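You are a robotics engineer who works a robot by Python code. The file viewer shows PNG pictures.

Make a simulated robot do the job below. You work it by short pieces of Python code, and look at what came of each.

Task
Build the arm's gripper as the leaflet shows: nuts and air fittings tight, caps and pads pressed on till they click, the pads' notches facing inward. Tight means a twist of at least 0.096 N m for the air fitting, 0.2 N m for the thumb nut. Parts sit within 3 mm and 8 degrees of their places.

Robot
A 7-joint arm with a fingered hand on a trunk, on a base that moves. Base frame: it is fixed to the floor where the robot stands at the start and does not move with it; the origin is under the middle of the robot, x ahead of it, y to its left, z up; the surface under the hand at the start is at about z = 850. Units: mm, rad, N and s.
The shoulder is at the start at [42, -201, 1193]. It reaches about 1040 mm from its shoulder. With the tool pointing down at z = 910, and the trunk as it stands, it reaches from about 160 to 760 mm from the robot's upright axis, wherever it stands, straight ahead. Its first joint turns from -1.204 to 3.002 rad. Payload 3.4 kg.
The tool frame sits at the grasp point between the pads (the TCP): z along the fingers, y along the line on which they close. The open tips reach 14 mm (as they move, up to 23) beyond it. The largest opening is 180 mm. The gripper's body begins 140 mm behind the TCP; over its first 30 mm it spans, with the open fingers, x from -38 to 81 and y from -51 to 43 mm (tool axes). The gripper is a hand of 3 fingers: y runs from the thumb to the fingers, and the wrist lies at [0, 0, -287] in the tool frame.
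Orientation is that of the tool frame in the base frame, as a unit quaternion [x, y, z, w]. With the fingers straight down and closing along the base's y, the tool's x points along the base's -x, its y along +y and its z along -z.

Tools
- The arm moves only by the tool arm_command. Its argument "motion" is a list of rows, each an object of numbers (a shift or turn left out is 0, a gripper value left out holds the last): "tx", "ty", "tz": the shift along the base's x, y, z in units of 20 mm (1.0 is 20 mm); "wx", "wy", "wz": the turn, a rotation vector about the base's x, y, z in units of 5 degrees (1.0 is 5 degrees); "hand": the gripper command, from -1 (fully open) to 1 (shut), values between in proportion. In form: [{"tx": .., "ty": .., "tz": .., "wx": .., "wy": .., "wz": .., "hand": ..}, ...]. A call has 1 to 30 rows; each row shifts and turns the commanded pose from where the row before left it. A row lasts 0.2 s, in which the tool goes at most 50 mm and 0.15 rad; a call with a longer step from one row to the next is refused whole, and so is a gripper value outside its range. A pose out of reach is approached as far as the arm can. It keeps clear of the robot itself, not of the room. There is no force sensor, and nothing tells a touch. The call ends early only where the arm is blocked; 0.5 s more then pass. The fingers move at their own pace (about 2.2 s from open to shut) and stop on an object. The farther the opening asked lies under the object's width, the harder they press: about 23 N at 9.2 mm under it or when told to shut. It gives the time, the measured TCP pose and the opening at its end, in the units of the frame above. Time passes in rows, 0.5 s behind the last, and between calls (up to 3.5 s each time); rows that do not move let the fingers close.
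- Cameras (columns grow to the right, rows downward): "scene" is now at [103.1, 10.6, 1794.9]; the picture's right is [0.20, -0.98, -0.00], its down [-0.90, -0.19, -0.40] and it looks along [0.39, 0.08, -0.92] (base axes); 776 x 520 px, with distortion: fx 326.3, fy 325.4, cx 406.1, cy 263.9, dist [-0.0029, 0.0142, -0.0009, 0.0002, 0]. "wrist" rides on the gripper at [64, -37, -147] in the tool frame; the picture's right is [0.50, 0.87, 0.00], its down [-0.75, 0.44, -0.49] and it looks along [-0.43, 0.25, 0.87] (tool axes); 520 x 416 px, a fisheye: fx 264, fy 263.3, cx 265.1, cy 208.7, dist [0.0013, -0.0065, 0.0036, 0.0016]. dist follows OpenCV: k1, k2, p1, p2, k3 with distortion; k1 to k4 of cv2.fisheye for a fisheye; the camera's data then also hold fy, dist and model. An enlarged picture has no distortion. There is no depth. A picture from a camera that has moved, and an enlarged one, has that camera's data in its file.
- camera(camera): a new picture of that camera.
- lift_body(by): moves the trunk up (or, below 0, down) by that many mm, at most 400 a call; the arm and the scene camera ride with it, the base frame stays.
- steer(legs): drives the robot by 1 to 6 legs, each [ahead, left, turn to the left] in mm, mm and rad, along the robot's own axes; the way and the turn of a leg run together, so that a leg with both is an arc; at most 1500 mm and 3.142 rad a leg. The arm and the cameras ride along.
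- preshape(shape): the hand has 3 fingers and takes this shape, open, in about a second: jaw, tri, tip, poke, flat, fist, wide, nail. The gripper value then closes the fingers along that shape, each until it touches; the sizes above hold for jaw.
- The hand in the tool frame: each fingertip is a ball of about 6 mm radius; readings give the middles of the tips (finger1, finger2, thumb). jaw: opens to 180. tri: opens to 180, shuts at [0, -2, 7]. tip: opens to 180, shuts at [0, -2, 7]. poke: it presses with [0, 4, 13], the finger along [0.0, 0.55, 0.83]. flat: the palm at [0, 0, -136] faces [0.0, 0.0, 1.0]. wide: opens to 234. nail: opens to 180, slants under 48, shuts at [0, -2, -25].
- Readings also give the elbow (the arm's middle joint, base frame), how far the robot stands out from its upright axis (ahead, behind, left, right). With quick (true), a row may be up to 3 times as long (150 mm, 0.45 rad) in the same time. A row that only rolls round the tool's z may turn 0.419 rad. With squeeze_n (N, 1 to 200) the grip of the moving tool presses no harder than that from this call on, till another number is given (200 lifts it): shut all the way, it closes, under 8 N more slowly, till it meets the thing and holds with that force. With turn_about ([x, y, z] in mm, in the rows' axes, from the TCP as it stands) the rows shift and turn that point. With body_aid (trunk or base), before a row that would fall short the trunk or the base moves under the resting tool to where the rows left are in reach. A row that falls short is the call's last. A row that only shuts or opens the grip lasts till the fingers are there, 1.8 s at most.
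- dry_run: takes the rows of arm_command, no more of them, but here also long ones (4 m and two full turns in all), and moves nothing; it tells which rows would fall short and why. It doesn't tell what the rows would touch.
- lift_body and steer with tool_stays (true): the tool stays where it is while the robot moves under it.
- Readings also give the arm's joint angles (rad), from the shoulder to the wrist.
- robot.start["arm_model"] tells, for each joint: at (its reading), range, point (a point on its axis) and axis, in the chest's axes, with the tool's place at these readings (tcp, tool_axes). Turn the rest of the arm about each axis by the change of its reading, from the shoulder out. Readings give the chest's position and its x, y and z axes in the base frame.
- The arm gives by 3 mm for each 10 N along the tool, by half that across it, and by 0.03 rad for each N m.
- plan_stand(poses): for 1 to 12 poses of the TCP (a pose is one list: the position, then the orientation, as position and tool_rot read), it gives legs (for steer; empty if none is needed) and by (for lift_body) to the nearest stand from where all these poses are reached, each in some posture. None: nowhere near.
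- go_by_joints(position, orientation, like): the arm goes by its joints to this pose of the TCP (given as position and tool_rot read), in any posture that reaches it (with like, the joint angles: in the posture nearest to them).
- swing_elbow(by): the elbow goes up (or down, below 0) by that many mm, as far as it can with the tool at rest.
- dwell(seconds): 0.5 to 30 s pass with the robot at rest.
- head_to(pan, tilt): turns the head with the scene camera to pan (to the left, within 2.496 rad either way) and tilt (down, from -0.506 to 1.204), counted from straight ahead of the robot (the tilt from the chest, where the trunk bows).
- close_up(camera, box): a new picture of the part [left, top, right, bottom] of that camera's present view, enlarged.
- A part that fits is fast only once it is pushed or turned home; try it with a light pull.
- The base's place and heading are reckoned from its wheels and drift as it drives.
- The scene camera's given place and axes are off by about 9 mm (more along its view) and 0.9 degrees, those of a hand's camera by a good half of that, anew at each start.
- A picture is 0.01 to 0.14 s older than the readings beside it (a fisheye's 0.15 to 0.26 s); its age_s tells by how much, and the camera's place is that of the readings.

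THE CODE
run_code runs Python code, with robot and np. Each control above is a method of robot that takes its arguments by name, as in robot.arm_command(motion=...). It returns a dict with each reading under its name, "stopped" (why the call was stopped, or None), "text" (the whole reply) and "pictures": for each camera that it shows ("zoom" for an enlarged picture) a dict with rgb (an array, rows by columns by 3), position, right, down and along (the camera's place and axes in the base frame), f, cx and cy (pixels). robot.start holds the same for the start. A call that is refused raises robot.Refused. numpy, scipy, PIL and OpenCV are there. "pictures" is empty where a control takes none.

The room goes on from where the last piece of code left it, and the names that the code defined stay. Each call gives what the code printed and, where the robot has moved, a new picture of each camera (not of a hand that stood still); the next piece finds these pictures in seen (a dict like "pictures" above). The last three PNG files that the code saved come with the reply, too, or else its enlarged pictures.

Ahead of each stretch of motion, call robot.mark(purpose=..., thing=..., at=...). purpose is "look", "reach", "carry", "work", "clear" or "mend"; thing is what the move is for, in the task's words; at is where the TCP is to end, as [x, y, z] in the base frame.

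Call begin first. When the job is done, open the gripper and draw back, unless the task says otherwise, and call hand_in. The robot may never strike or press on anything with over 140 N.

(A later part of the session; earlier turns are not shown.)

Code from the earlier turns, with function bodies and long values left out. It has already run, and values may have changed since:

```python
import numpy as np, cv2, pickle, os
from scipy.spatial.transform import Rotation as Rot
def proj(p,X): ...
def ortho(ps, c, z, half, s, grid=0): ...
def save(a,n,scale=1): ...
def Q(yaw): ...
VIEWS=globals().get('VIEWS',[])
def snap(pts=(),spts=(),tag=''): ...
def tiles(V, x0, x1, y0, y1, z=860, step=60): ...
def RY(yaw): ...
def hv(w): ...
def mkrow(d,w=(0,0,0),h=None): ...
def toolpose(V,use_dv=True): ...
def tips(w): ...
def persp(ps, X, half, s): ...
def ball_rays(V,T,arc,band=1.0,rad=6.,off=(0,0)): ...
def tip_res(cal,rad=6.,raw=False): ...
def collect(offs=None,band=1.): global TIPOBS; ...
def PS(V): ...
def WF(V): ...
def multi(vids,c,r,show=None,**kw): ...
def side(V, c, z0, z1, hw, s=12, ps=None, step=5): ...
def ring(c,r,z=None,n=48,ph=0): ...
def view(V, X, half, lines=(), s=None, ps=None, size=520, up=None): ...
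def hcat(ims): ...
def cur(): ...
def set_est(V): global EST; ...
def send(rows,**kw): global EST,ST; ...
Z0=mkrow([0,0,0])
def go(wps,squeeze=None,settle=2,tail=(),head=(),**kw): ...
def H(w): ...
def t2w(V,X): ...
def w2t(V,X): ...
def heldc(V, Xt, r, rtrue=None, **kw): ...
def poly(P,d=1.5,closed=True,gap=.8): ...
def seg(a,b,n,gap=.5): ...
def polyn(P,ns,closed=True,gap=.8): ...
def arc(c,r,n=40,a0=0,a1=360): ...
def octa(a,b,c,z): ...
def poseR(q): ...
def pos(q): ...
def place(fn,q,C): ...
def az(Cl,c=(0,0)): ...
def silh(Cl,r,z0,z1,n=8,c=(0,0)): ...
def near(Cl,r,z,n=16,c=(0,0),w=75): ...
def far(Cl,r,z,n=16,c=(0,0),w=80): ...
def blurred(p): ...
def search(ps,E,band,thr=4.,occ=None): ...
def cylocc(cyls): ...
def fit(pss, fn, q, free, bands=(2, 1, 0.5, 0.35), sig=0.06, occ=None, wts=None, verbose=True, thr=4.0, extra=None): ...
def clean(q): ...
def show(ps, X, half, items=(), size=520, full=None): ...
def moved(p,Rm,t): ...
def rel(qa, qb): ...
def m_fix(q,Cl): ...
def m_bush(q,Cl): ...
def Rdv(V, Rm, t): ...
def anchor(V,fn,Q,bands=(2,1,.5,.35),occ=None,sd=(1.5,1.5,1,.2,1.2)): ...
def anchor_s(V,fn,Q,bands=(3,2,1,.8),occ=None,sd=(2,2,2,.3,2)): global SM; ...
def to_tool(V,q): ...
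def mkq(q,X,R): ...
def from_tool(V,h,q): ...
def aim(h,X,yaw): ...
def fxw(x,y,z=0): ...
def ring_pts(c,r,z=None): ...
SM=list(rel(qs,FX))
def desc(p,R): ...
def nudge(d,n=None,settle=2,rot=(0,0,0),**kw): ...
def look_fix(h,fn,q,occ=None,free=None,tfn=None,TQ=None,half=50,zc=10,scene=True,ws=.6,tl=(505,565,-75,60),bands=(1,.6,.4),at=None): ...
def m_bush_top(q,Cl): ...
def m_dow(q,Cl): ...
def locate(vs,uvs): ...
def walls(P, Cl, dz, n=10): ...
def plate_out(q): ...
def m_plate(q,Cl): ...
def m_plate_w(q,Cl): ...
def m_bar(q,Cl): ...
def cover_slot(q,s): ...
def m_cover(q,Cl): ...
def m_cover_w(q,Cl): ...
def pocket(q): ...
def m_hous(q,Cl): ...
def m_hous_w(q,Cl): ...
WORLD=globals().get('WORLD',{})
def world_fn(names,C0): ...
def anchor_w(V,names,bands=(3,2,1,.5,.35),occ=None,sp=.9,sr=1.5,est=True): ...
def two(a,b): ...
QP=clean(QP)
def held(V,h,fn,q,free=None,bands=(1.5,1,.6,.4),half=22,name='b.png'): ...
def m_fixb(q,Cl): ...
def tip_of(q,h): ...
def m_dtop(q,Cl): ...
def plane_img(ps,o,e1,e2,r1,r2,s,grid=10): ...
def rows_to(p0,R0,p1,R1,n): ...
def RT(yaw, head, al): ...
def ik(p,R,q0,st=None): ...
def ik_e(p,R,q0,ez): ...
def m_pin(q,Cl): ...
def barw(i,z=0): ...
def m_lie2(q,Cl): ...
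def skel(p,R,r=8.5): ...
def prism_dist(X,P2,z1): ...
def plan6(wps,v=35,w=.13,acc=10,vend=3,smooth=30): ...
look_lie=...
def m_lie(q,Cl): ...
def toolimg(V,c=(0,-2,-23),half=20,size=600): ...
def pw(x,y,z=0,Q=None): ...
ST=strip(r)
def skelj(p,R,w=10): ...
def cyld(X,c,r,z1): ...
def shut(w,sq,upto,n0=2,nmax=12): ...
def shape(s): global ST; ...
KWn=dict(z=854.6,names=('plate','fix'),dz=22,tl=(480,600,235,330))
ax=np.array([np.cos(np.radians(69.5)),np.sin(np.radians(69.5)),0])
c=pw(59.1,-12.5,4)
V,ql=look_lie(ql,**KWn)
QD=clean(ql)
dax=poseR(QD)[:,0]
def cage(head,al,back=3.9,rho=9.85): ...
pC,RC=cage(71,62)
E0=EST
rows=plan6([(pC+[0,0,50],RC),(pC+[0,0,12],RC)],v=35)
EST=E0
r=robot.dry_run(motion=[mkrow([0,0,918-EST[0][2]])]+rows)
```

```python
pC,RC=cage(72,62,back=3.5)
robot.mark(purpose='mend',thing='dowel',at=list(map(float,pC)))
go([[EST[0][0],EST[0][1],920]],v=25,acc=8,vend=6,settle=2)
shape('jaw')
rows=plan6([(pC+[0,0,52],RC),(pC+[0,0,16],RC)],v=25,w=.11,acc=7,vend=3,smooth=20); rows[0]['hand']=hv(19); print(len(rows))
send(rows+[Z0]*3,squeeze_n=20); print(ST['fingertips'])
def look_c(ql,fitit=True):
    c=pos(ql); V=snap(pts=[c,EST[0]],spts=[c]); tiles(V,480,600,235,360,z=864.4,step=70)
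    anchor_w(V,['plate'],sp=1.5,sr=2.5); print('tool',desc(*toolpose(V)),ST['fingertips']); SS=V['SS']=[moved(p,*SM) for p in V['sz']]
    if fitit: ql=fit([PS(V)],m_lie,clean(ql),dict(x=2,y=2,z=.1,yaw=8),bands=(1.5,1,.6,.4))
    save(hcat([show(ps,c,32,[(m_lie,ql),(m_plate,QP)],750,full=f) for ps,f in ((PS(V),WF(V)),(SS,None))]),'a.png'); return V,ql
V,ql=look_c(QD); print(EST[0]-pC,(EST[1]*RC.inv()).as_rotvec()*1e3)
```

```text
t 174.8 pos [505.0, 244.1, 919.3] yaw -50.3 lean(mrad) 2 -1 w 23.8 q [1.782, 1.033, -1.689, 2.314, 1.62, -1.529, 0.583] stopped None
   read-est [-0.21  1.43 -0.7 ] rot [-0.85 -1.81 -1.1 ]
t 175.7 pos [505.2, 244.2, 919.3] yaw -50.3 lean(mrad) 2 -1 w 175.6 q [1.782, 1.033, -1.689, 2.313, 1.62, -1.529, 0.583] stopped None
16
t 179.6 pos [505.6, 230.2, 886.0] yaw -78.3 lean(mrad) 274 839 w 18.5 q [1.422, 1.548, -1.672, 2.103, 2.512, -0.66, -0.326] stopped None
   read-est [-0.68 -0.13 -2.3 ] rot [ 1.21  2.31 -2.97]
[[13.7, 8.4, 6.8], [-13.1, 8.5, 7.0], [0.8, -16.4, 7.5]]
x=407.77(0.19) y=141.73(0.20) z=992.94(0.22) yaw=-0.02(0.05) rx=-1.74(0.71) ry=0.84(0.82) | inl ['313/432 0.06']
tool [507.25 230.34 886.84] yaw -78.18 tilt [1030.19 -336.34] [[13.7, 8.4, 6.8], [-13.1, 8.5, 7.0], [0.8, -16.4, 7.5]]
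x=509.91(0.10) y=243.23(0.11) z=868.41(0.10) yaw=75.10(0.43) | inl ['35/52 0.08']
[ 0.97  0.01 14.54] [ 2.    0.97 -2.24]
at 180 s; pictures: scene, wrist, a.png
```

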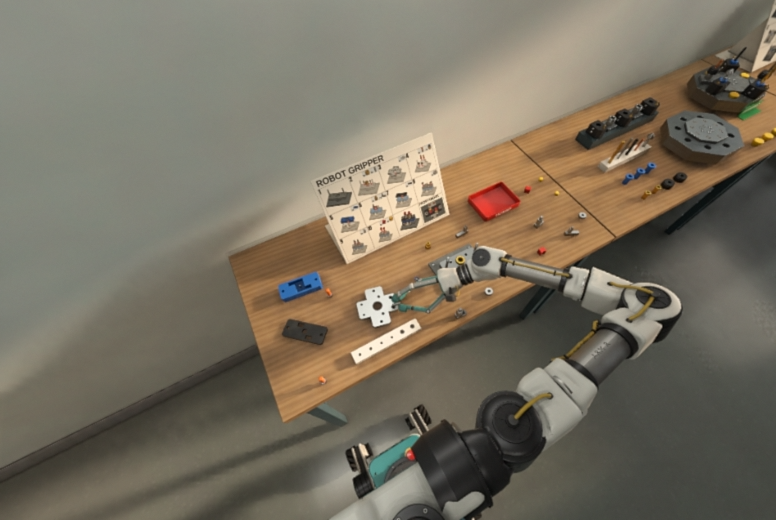

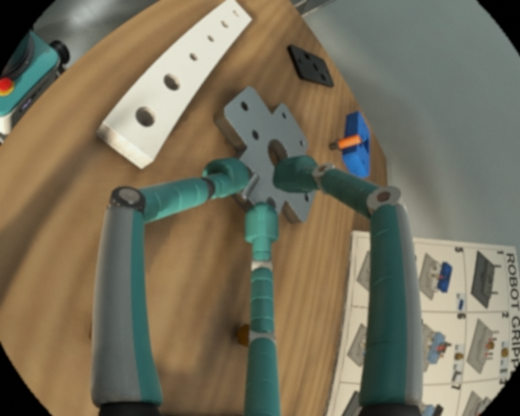

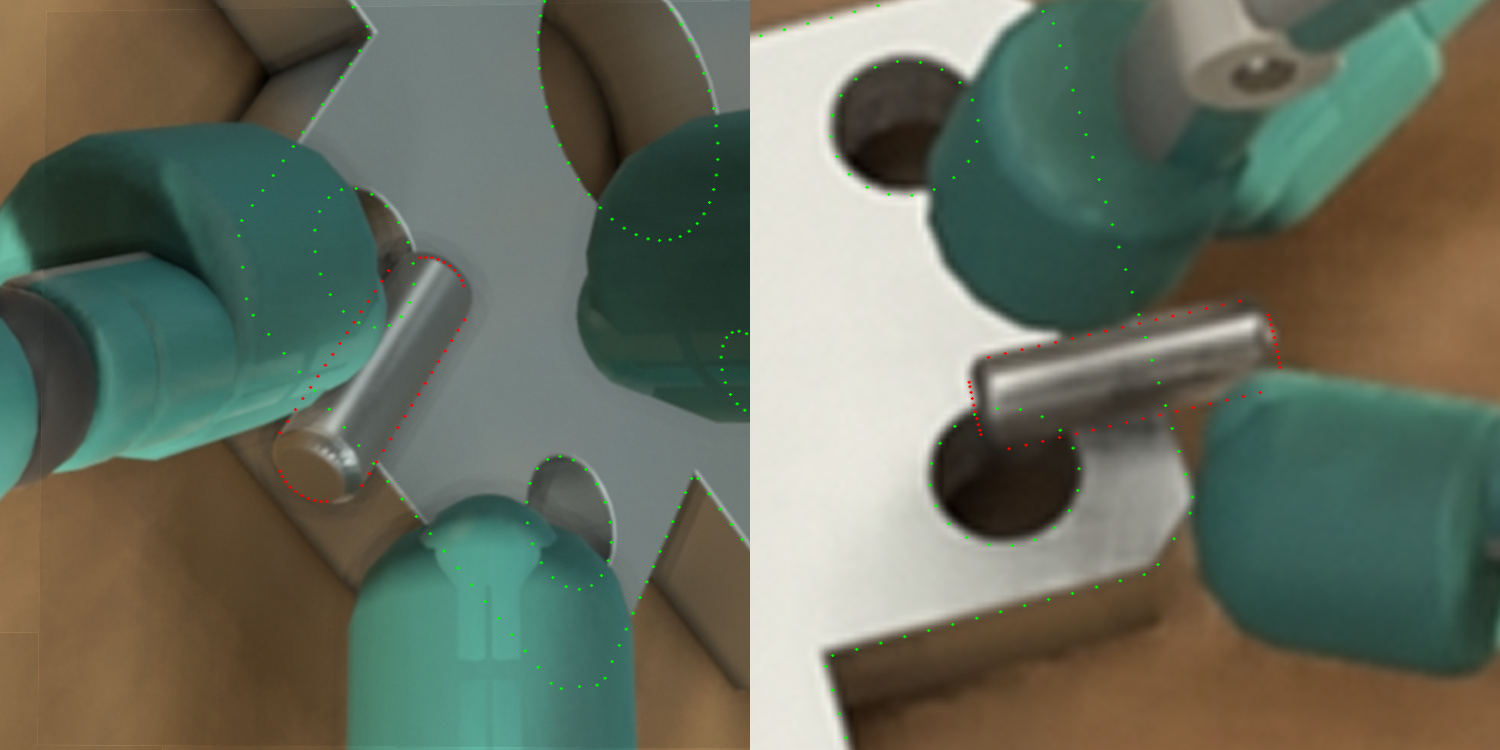

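```python
ims=[]
for Vi in (VIEWS[-2],VIEWS[-5],VIEWS[-7],VIEWS[-10]):
    ims.append(np.vstack([ortho([WF(Vi)]+PS(Vi),[554,146],z,20,8,grid=10) for z in (876,881)]))
save(hcat(ims),'a.png')
```

```text
at 180 s; pictures: a.png
```

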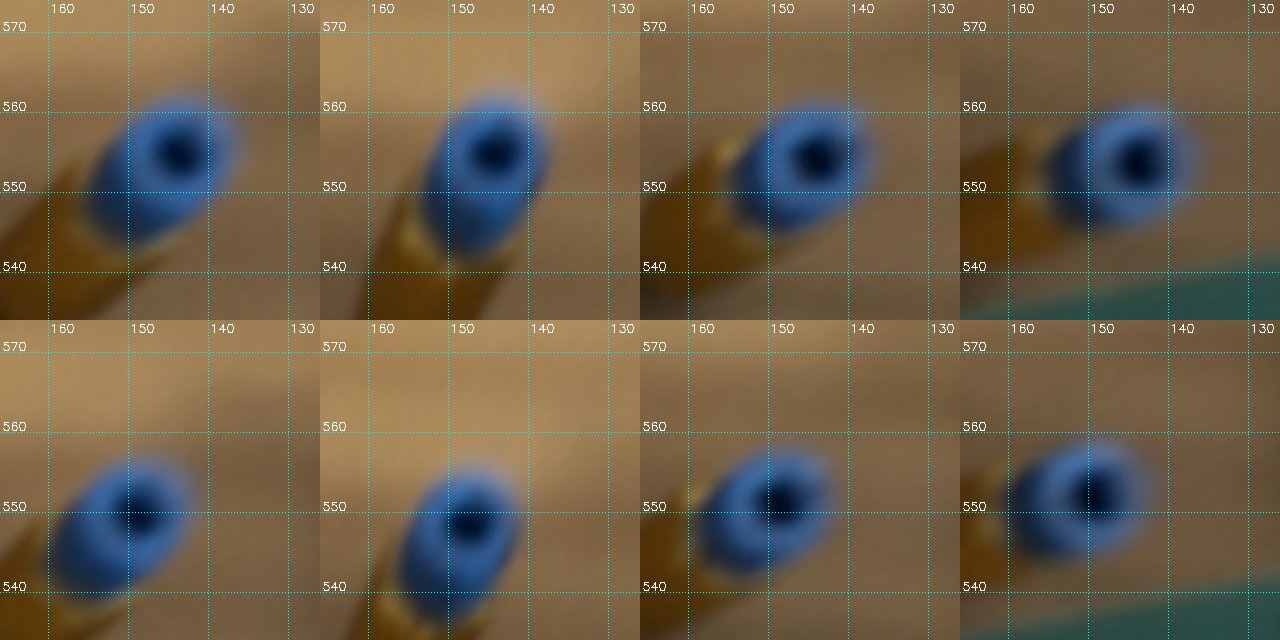

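```python
robot.mark(purpose='mend',thing='dowel',at=list(map(float,pC)))
d=pC+[0,0,1.0]-EST[0]-dax*.3
send([mkrow([d[0]*.6,d[1]*.6,d[2]*.2]),mkrow([d[0]*.4,d[1]*.4,d[2]*.3]),mkrow([0,0,d[2]*.25]),mkrow([0,0,d[2]*.15]),mkrow([0,0,d[2]*.1])]+[Z0]*3)
V,ql=look_c(QD); print(EST[0]-pC,(EST[1]*RC.inv()).as_rotvec()*1e3)
T=EST[0]+EST[1].apply(ST['fingertips']); print((T-pos(QP))@poseR(QP),'\n',(T-pos(ql))@poseR(ql))
```

```text
t 181.3 pos [504.8, 228.7, 874.0] yaw -78.2 lean(mrad) 271 840 w 18.5 q [1.4, 1.536, -1.681, 2.082, 2.531, -0.649, -0.368] stopped None
   read-est [-1.41 -1.34  0.7 ] rot [-0.67  2.79  1.93]
x=407.94(0.16) y=138.34(0.16) z=981.56(0.19) yaw=-0.04(0.04) rx=-0.82(0.64) ry=1.01(0.73) | inl ['350/432 0.06']
tool [506.54 229.28 873.84] yaw -78.23 tilt [1029.69 -335.46] [[13.7, 8.4, 6.8], [-13.1, 8.5, 7.0], [0.8, -16.4, 7.5]]
x=509.90(0.11) y=243.28(0.12) z=868.42(0.10) yaw=75.70(0.40) | inl ['42/52 0.07']
[ 0.25 -1.04  1.54] [ 1.71  2.48 -2.32]
[[ 59.9  -10.8   20.42]
 [ 71.75   1.6   -0.17]
 [ 68.91 -26.77  -0.69]] 
 [[ -0.92  -1.56  16.43]
 [-12.47 -14.24  -4.16]
 [-10.31  14.19  -4.68]]
at 181 s; pictures: scene, wrist, a.png
```

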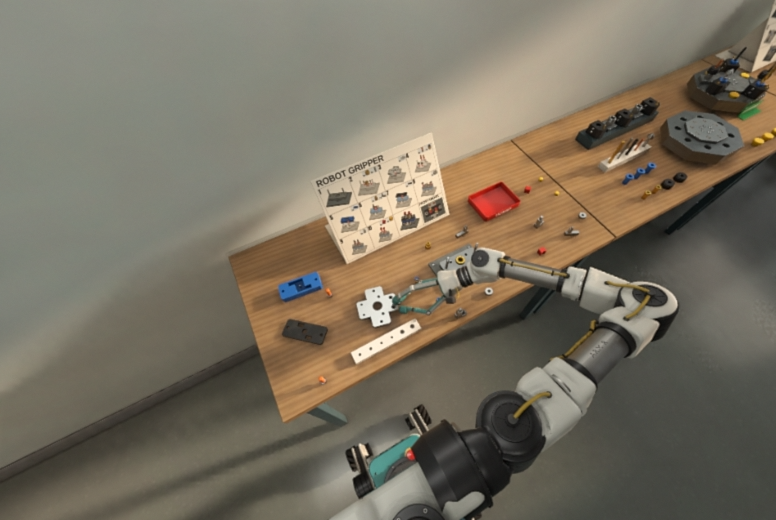

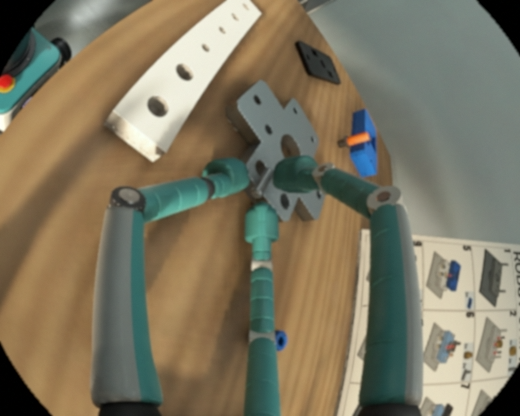

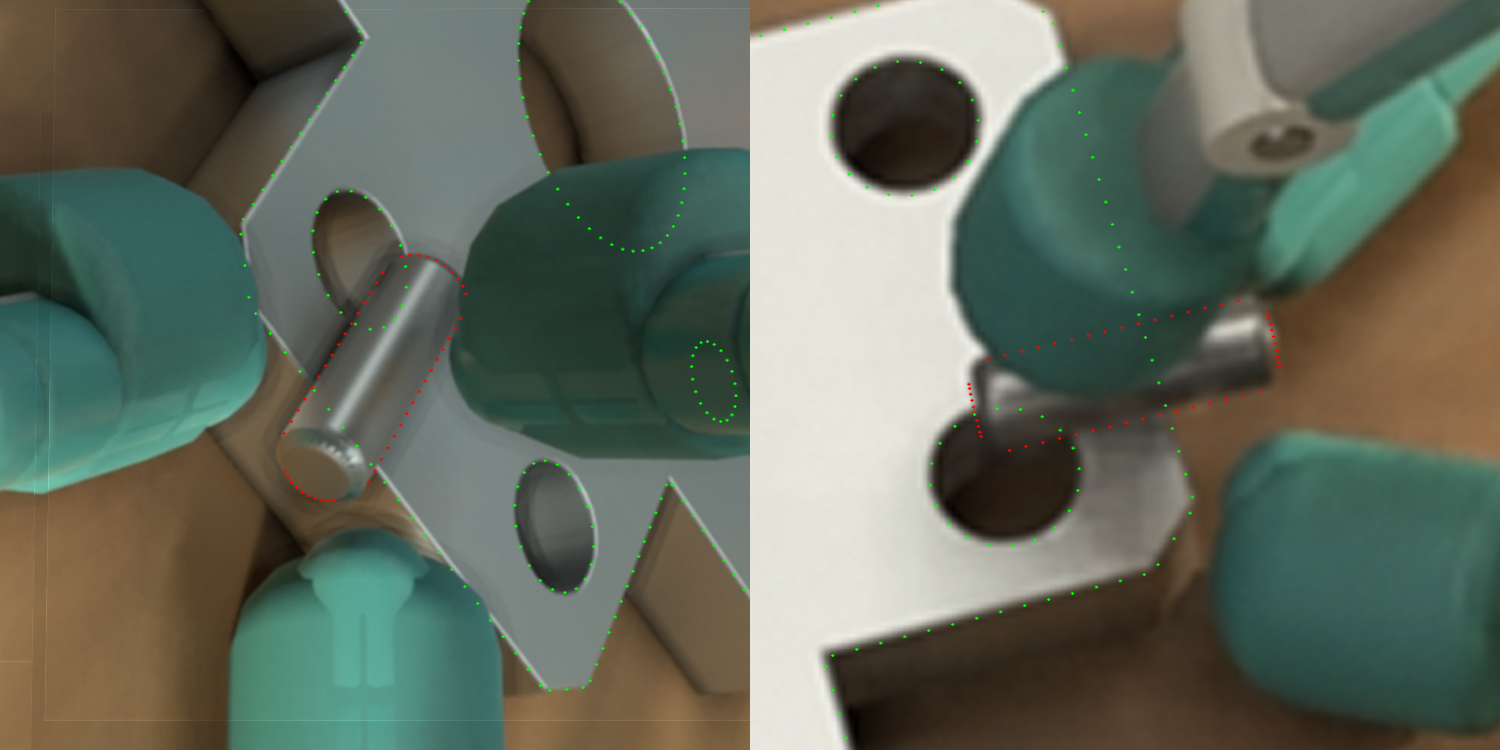

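```python
robot.mark(purpose='mend',thing='dowel',at=list(map(float,pC)))
nudge(pC+[0,0,.3]+dax*.2-EST[0],n=1,settle=2)
send([H(6),Z0,Z0,Z0],squeeze_n=3); print(ST['fingertips'])
V,_=look_c(QD,fitit=False); print(EST[0]-pC,(EST[1]*RC.inv()).as_rotvec()*1e3)
T=EST[0]+EST[1].apply(ST['fingertips']); print((T-pos(QP))@poseR(QP),'\n',(T-pos(ql))@poseR(ql))
```

```text
t 182.0 pos [504.8, 232.1, 873.4] yaw -78.3 lean(mrad) 274 839 w 18.5 q [1.4, 1.532, -1.682, 2.086, 2.527, -0.644, -0.367] stopped None
   read-est [-1.53  1.58  0.8 ] rot [-0.5  -0.16 -0.66]
t 183.9 pos [504.3, 231.6, 873.4] yaw -78.3 lean(mrad) 274 839 w 5.3 q [1.398, 1.532, -1.682, 2.086, 2.527, -0.644, -0.367] stopped None
   read-est [-2.03  1.08  0.8 ] rot [-0.5  -0.16 -0.66]
[[5.9, 4.3, 6.8], [-6.3, 2.7, 6.1], [-0.3, -7.7, 7.6]]
x=409.79(0.38) y=138.86(0.26) z=981.64(0.25) yaw=0.26(0.09) rx=-3.36(0.88) ry=-5.26(1.18) | inl ['228/432 0.09']
tool [504.05 230.55 872.99] yaw -78.84 tilt [1028.68 -339.07] [[5.9, 4.3, 6.8], [-6.3, 2.7, 6.1], [-0.3, -7.7, 7.6]]
[-2.23  0.22  0.69] [ 3.82  8.38 -9.1 ]
[[ 63.37 -13.47  11.78]
 [ 69.74  -9.45   2.03]
 [ 67.25 -21.27   1.43]] 
 [[ -4.46   1.03   7.79]
 [-10.73  -3.15  -1.96]
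 [ -8.52   8.74  -2.56]]
at 184 s; pictures: scene, wrist, a.png
```

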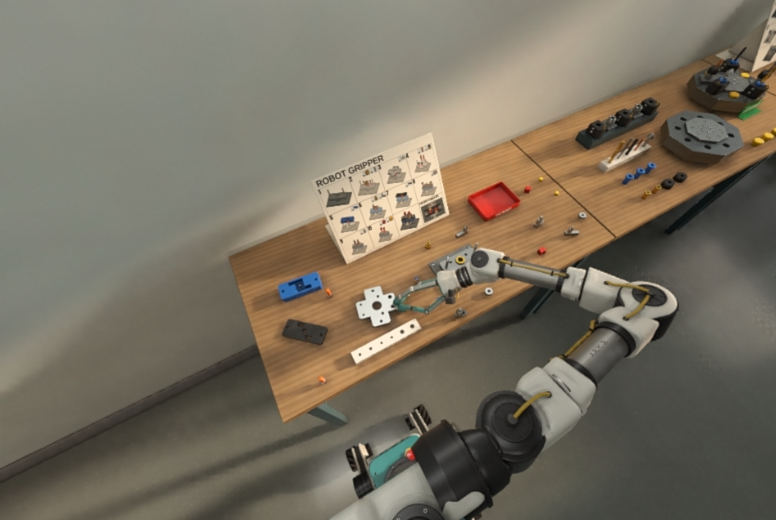

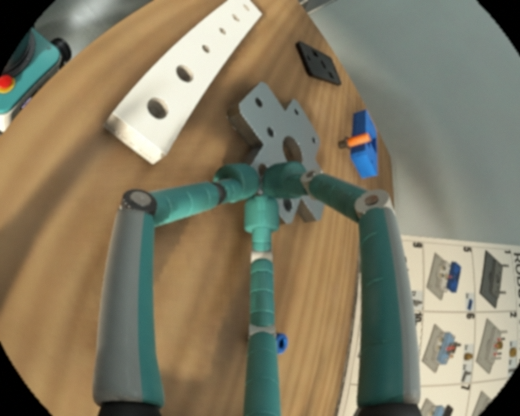

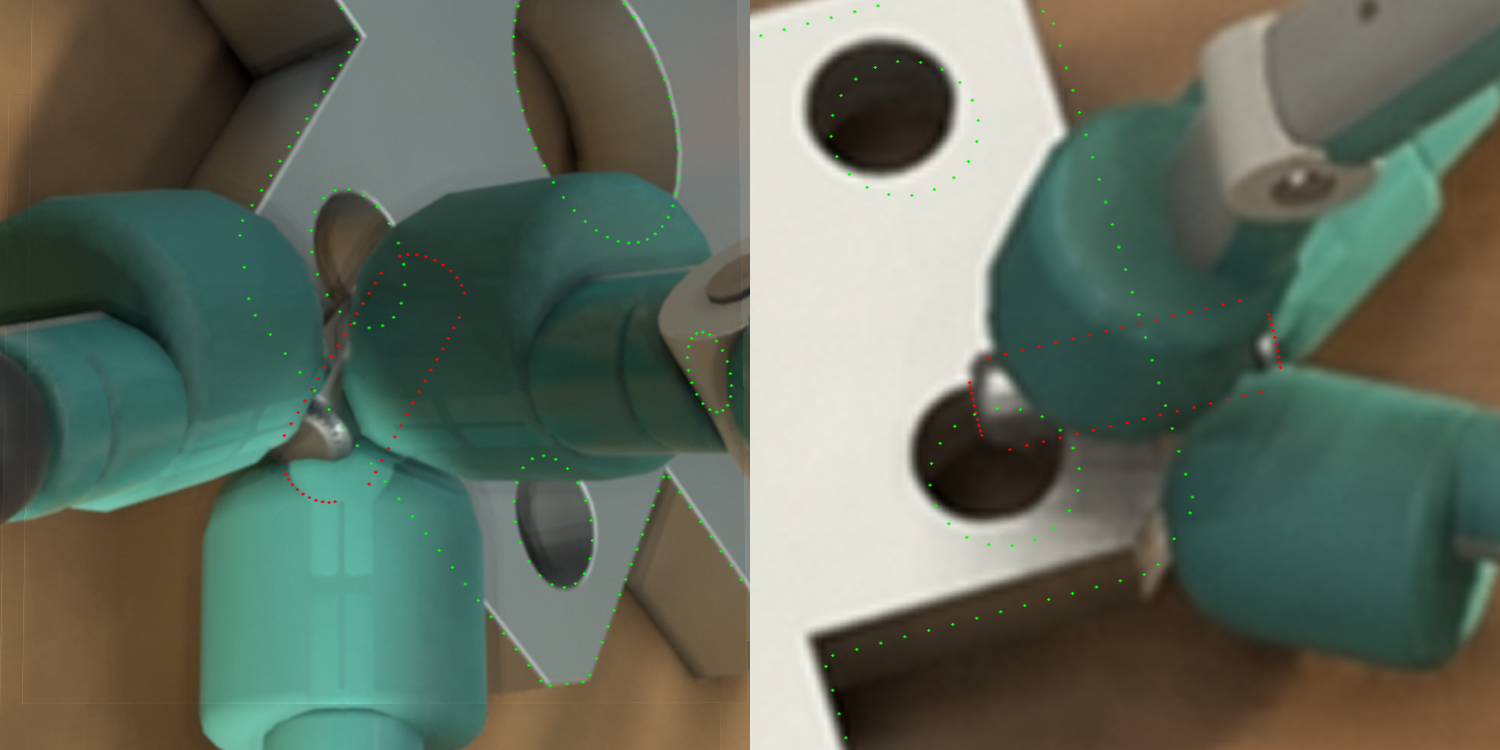

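```python
c=pos(QD); V=snap(pts=[c,EST[0]],spts=[c,pw(0,0),pw(0,45),pw(0,-45),pw(-45,0)]); V['dv']=VIEWS[-3]['dv'].copy()
SS=V['SS']=[moved(p,*SM) for p in V['sz']]
QP2=fit([SS],m_plate,clean(QP),dict(x=4,y=4,yaw=3),bands=(4,3,2,1,.6),thr=8)
tiles(V,480,600,235,360,z=864.4,step=70)
qq=fit([PS(V)],m_plate,clean(QP2),dict(x=4,y=4,z=1,yaw=3),bands=(3,2,1,.6))
print(desc(*toolpose(V)))
p_,R_=toolpose(V); T=p_+np.array(ST['fingertips'])@R_.T; print((T-pos(QD))@poseR(QD))
def m_ball(q,Cl):
    a=Cl/np.linalg.norm(Cl); e1=np.cross(a,[0,0,1.]); e1/=np.linalg.norm(e1); e2=np.cross(a,e1); t=np.linspace(0,2*np.pi,40)[:,None]
    return np.c_[6*(np.cos(t)*e1+np.sin(t)*e2),-np.sin(t)*e1+np.cos(t)*e2]
B=[(m_ball,dict(x=t[0],y=t[1],z=t[2])) for t in T]
save(hcat([show(ps,c-dax*6,18,[(m_lie,QD)]+B,750,full=f) for ps,f in ((PS(V),WF(V)),(SS,None))]),'a.png')
```

```text
x=537.00(0.02) y=298.72(0.02) yaw=-101.89(0.03) | inl ['317/432 0.10']
x=537.21(0.05) y=298.22(0.07) z=864.81(0.05) yaw=-101.91(0.03) | inl ['318/432 0.06']
[506.41 230.2  873.64] yaw -78.30 tilt [1028.81 -337.19]
[[ -4.12  -1.29   8.45]
 [-10.34  -5.61  -1.27]
 [ -8.28   6.3   -1.95]]
at 184 s; pictures: a.png
```

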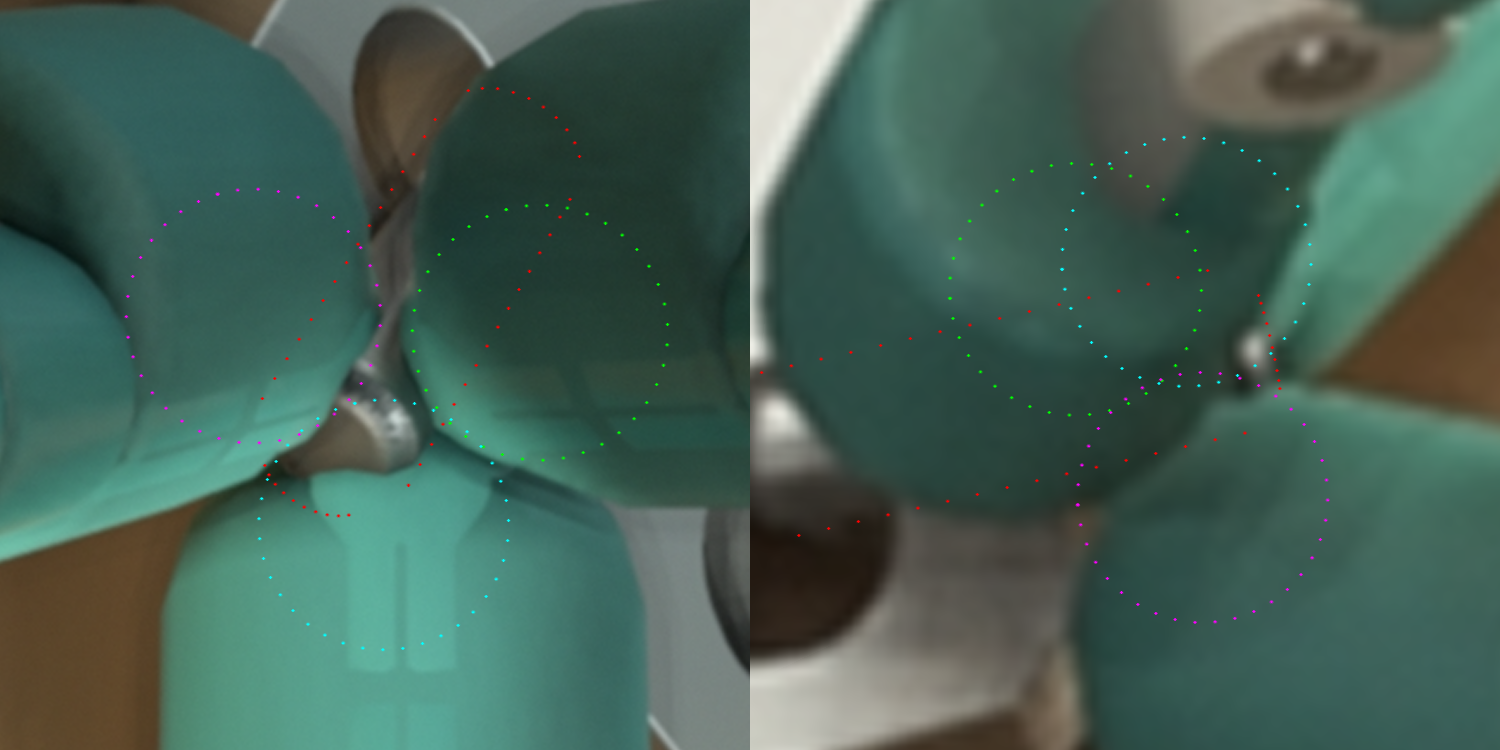

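```python
QP={**clean(QP),'x':QP2['x'],'y':QP2['y'],'yaw':QP2['yaw']}; WORLD['plate']=(WORLD['plate'][0],QP); anchor_w(V,['plate'])
robot.mark(purpose='mend',thing='dowel',at=list(map(float,EST[0]+[0,0,17])))
send([mkrow([0,0,z]) for z in (1.5,2.5,3,3,3,2.5,1.5)]+[Z0]*3); print(ST['fingertips'])
c=EST[0]+EST[1].apply([0,0,14]); V=snap(pts=[c,EST[0]],spts=[c]); tiles(V,480,600,235,360,z=864.4,step=70); anchor_w(V,['plate'],sp=1.5,sr=2.5)
SS=V['SS']=[moved(p,*SM) for p in V['sz']]; print(desc(*toolpose(V)))
hD=(np.array([0,0,14.6]),np.array([[0,1,0],[0,0,1],[1,0,0.]])); qg=from_tool(V,hD,QD)
def balls(V):
    p_,R_=toolpose(V); return [(m_ball,dict(x=t[0],y=t[1],z=t[2])) for t in p_+np.array(ST['fingertips'])@R_.T]
save(hcat([show(ps,c,26,[(m_lie,qg)]+balls(V),750,full=f) for ps,f in ((PS(V),WF(V)),(SS,None))]),'a.png')
```

```text
x=408.86(0.15) y=140.68(0.16) z=980.76(0.18) yaw=-0.02(0.04) rx=-0.23(0.61) ry=0.17(0.69) | inl ['320/432 0.06']
t 186.0 pos [505.8, 231.1, 889.6] yaw -78.3 lean(mrad) 272 840 w 5.0 q [1.415, 1.552, -1.656, 2.11, 2.505, -0.661, -0.312] stopped None
   read-est [-0.43  0.4  -0.62] rot [-0.54  2.78  1.77]
[[7.0, 4.8, 7.6], [-7.1, 4.6, 6.0], [-0.3, -7.7, 7.6]]
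x=407.88(0.21) y=141.15(0.23) z=997.60(0.25) yaw=0.12(0.05) rx=-2.81(0.77) ry=2.54(0.91) | inl ['284/432 0.06']
[506.34 230.87 889.55] yaw -78.44 tilt [1027.75 -339.17]
at 186 s; pictures: scene, wrist, a.png
```

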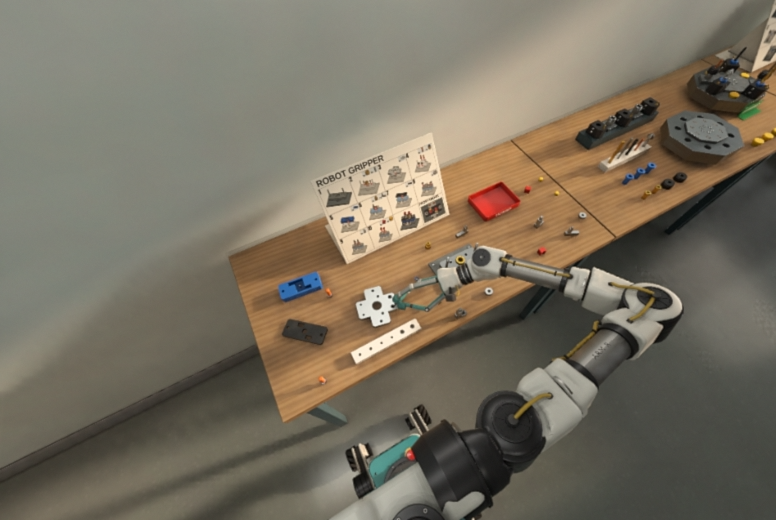

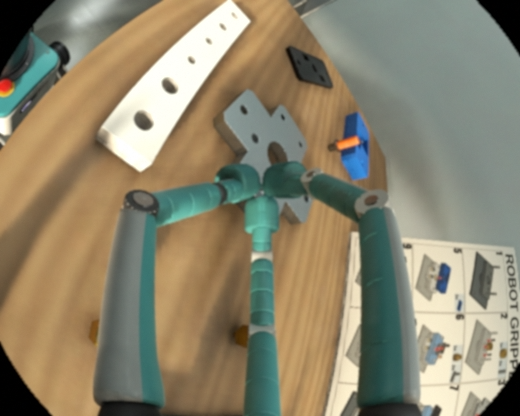

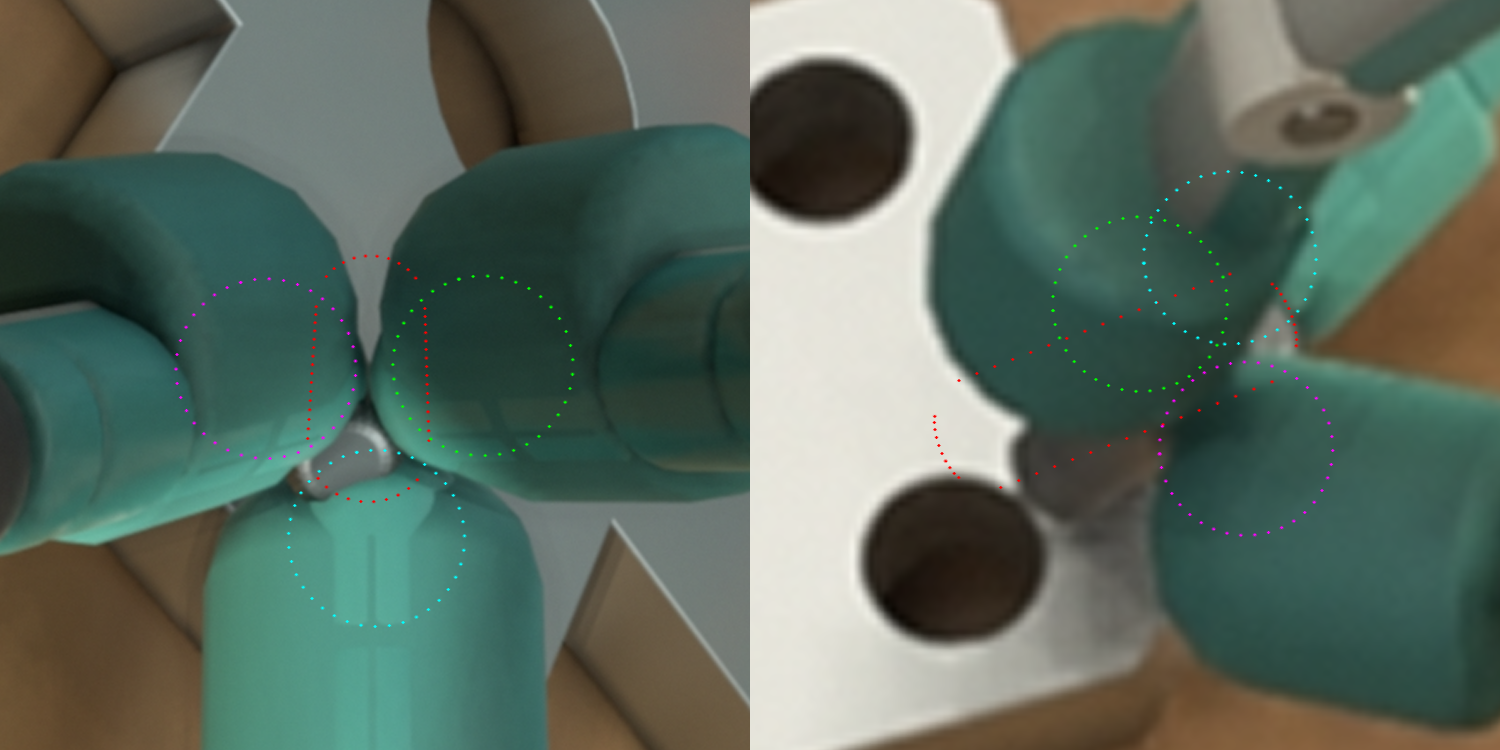

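```python
def pix_ray(ps,X,half,size,uv):
    C=ps[0]['position']; pp=sorted(ps,key=lambda p:-np.linalg.norm(proj(p,X)-np.array(p['rgb'].shape[1::-1])/2))[-12:]
    a=(X-C)/np.linalg.norm(X-C); e1=np.cross(pp[0]['down'],a); e1/=np.linalg.norm(e1); e2=np.cross(a,e1); s=size/2/half
    G=X+((uv[0]+.5)/s-half)*e1+((uv[1]+.5)/s-half)*e2; d=G-C; return C,d/np.linalg.norm(d)
def meet(rs):
    A=sum(np.eye(3)-np.outer(d,d) for C,d in rs); b=sum((np.eye(3)-np.outer(d,d))@C for C,d in rs); X=np.linalg.solve(A,b); return X,[np.linalg.norm(np.cross(d,X-C)) for C,d in rs]
Xr,e=meet([pix_ray(PS(V),c,26,750,(345,460)),pix_ray(SS,c,26,750,(1265-750,332))]); print(Xr,e,'tool',w2t(V,Xr))
C,d=pix_ray(SS,c,26,750,(1055-750,478))
t=np.linspace(900,1150,2501); Pp=C+t[:,None]*d; L=np.linalg.norm(Pp-Xr,axis=1); i=np.where(np.diff(np.sign(L-26)))[0]; print(Pp[i])
Xf=Pp[i[-1]]; a_=(Xf-Xr)/26; print('axis',a_,'tilt down',np.degrees(np.arcsin(-a_[2])),'az',np.degrees(np.arctan2(a_[1],a_[0])),'in tool',toolpose(V)[1].T@a_)
def qaxis(Xc,a):
    y=np.cross([0,0,1.],a); y/=np.linalg.norm(y); return mkq({},Xc,np.c_[a,y,np.cross(a,y)])
qg=qaxis((Xr+Xf)/2,a_)
def m_rod(q,Cl):
    t=np.linspace(0,2*np.pi,24)[:,None]; out=[m_lie(q,Cl)[:32]]
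    for x_,r_ in ((13,2.8),(11.8,4),(-13,2.8),(-11.8,4)): out.append(np.c_[x_+0*t,r_*np.cos(t),r_*np.sin(t),0*t,-np.sin(t),np.cos(t)])
    return np.vstack(out)
T=np.array([pos(b[1]) for b in balls(V)]); print((T-pos(qg))@poseR(qg))
save(np.vstack([hcat([show(ps,c,20,it,600,full=f) for ps,f in ((PS(V),WF(V)),(SS,None))]) for it in ([(m_rod,qg)],[])]),'a.png')
```

```text
[507.27 232.84 886.19] [np.float64(0.04884993694471831), np.float64(0.04884993694475448)] tool [-1.84 -0.74  3.49]
[[498.89 253.13 900.21]
 [512.8  247.2  865.24]]
axis [ 0.21  0.55 -0.81] tilt down 53.68338706578358 az 68.94288988811368 in tool [-0.39 -0.19  0.9 ]
[[-13.81   0.    11.18]
 [ -9.7   -7.18  -0.35]
 [ -8.57   6.92  -0.41]]
at 186 s; pictures: a.png
```

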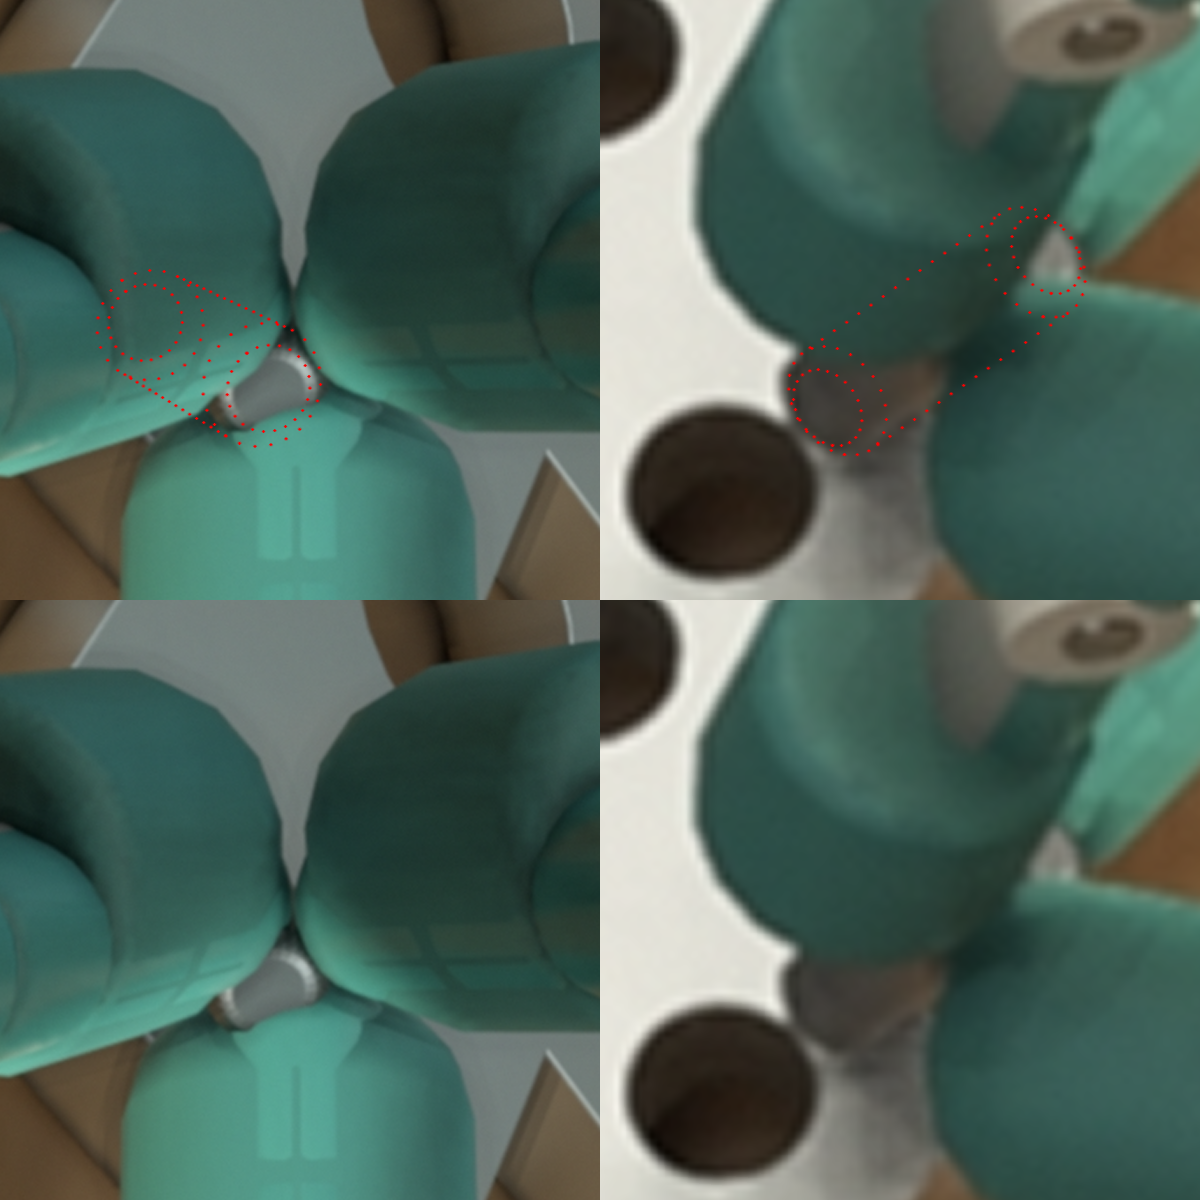

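```python
Mt=(np.array(ST['fingertips'][1])+np.array(ST['fingertips'][2]))/2; Mt[2]=7; print(Mt)
p0,R0=cur(); M0=p0+R0.apply(Mt); hole=pw(47,-17); print(M0,hole)
R1=RY(-78.3); M1=hole+[0,0,24.8]; n=12; rows=[]; pa,Ra=p0,R0; rv=(R1*R0.inv()).as_rotvec()
for i in range(1,n+1):
    t=i/n; s=t*t*(3-2*t); u=min(1,t*1.5); u=u*u*(3-2*u); z=np.sin(u*np.pi/2)
    M=M0+(M1-M0)*[u,u,z]; R=Rot.from_rotvec(rv*s)*R0; p=M-R.apply(Mt); rows.append(mkrow(p-pa,(R*Ra.inv()).as_rotvec())); pa,Ra=p,R
print(max(np.radians(5)*np.linalg.norm([r['wx'],r['wy'],r['wz']]) for r in rows)); r=robot.dry_run(motion=rows); print(r['text'])
if r['text'].startswith('every row'):
    robot.mark(purpose='mend',thing='dowel',at=list(map(float,pa)))
    send(rows+[Z0]*2); print(ST['fingertips'])
    c=EST[0]+[0,0,-14]; V=snap(pts=[c,EST[0]],spts=[c]); tiles(V,480,600,235,360,z=864.4,step=70); anchor_w(V,['plate'],sp=1.5,sr=2.5)
    SS=V['SS']=[moved(p,*SM) for p in V['sz']]; print(desc(*toolpose(V)))
    M=t2w(V,Mt); print(M-hole); qg=qaxis(M-[0,0,9.1],np.array([1e-4,0,-1.]))
    save(hcat([show(ps,c,26,[(m_rod,qg)],750,full=f) for ps,f in ((PS(V),WF(V)),(SS,None))]),'a.png')
```

```text
[-3.7  -1.55  7.  ]
[508.16 234.81 882.75] [510.68 256.23 864.43]
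0.1340312234063741
every row is in reach
fingertips at the last pose, as now bent (base frame): [[513.0, 269.0, 890.0], [516.0, 255.0, 890.0], [503.0, 260.0, 890.0]]
t 188.9 pos [510.8, 261.5, 896.2] yaw -78.4 lean(mrad) -5 4 w 6.3 q [1.794, 0.984, -1.752, 2.293, 1.595, -1.475, 1.101] stopped None
   read-est [-0.65  1.33 -0.03] rot [ 3.79  4.65 -1.63]
[[8.5, 5.1, 7.2], [-8.9, 4.9, 8.9], [-0.1, -8.4, 6.6]]
x=463.68(0.31) y=316.18(0.32) z=1047.82(0.20) yaw=0.27(0.04) rx=-1.12(1.54) ry=0.71(1.68) | inl ['243/432 0.08']
[511.23 259.98 897.05] yaw -78.61 tilt [4.11 3.66]
[-0.27 -0.15 25.61]
at 189 s; pictures: scene, wrist, a.png
```

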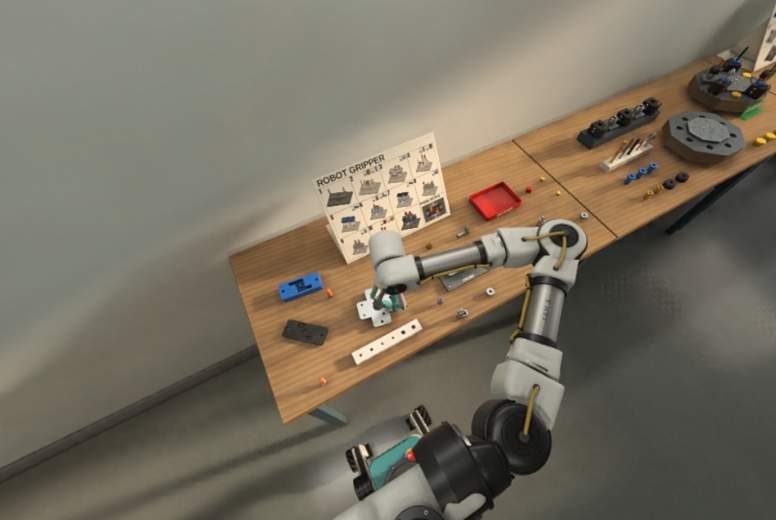

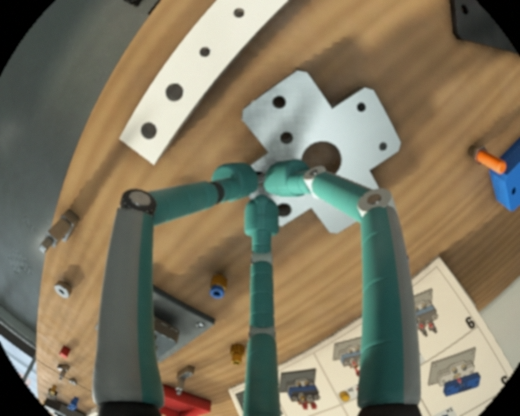

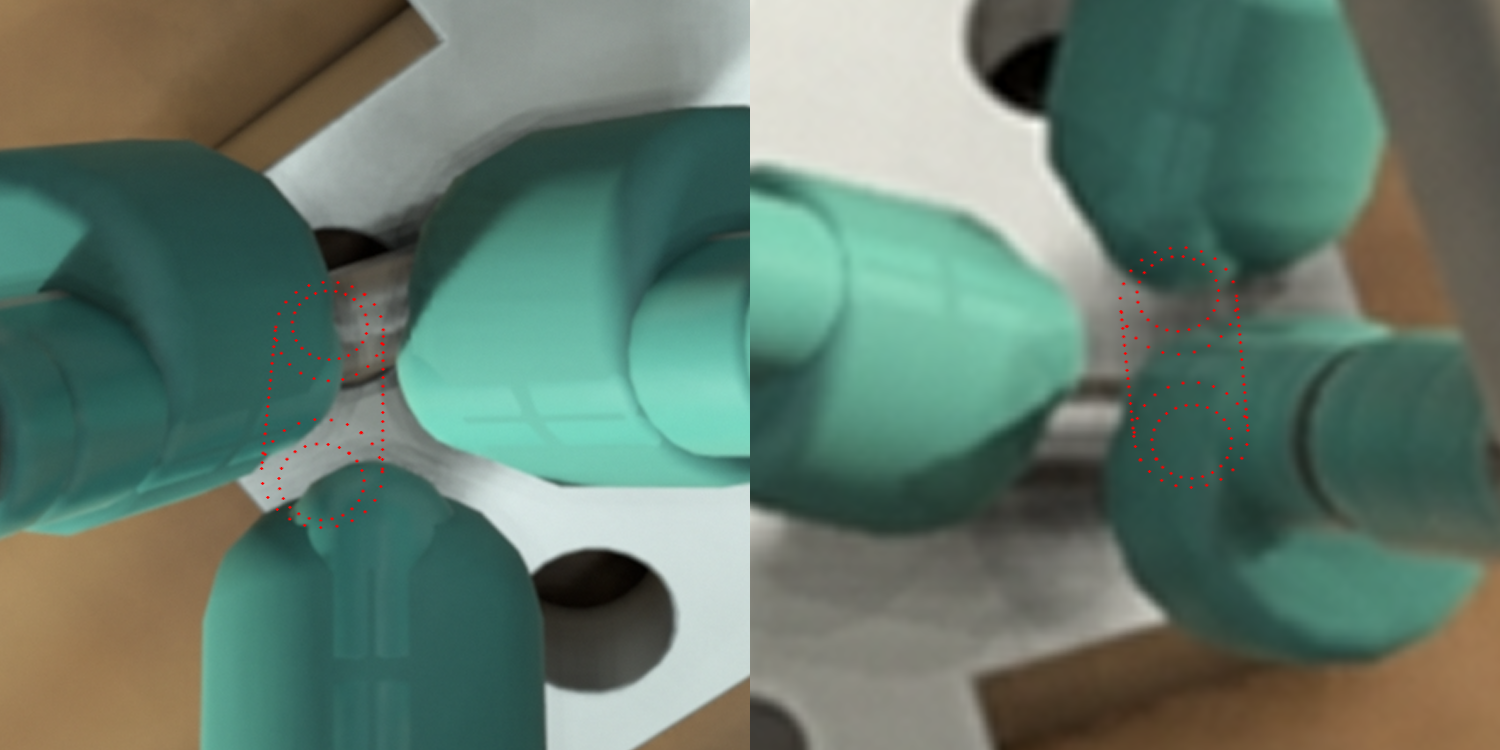

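```python
robot.mark(purpose='mend',thing='dowel',at=list(map(float,EST[0])))
send([H(44),Z0,Z0],squeeze_n=20)
c=pw(47,-17,4); V=snap(pts=[c,EST[0]],spts=[c]); tiles(V,480,600,235,360,z=864.4,step=70); anchor_w(V,['plate'],sp=1.5,sr=2.5)
SS=V['SS']=[moved(p,*SM) for p in V['sz']]; print(desc(*toolpose(V)))
qg=dict(x=c[0],y=c[1],z=868.4,yaw=78)
save(hcat([show(ps,c,30,[(m_rod,qg),(m_plate,QP)],750,full=f) for ps,f in ((PS(V),WF(V)),(SS,None))]),'a.png')
```

```text
t 190.3 pos [510.8, 261.6, 896.1] yaw -78.4 lean(mrad) -5 4 w 43.3 q [1.794, 0.984, -1.752, 2.293, 1.595, -1.473, 1.101] stopped None
   read-est [-0.43  1.62 -0.95] rot [-0.3   0.98  3.86]
x=463.79(0.27) y=316.80(0.33) z=1048.23(0.18) yaw=0.27(0.04) rx=-1.08(1.55) ry=0.75(1.47) | inl ['274/432 0.08']
[510.95 259.49 896.61] yaw -78.58 tilt [4.8  3.61]
at 190 s; pictures: scene, wrist, a.png
```

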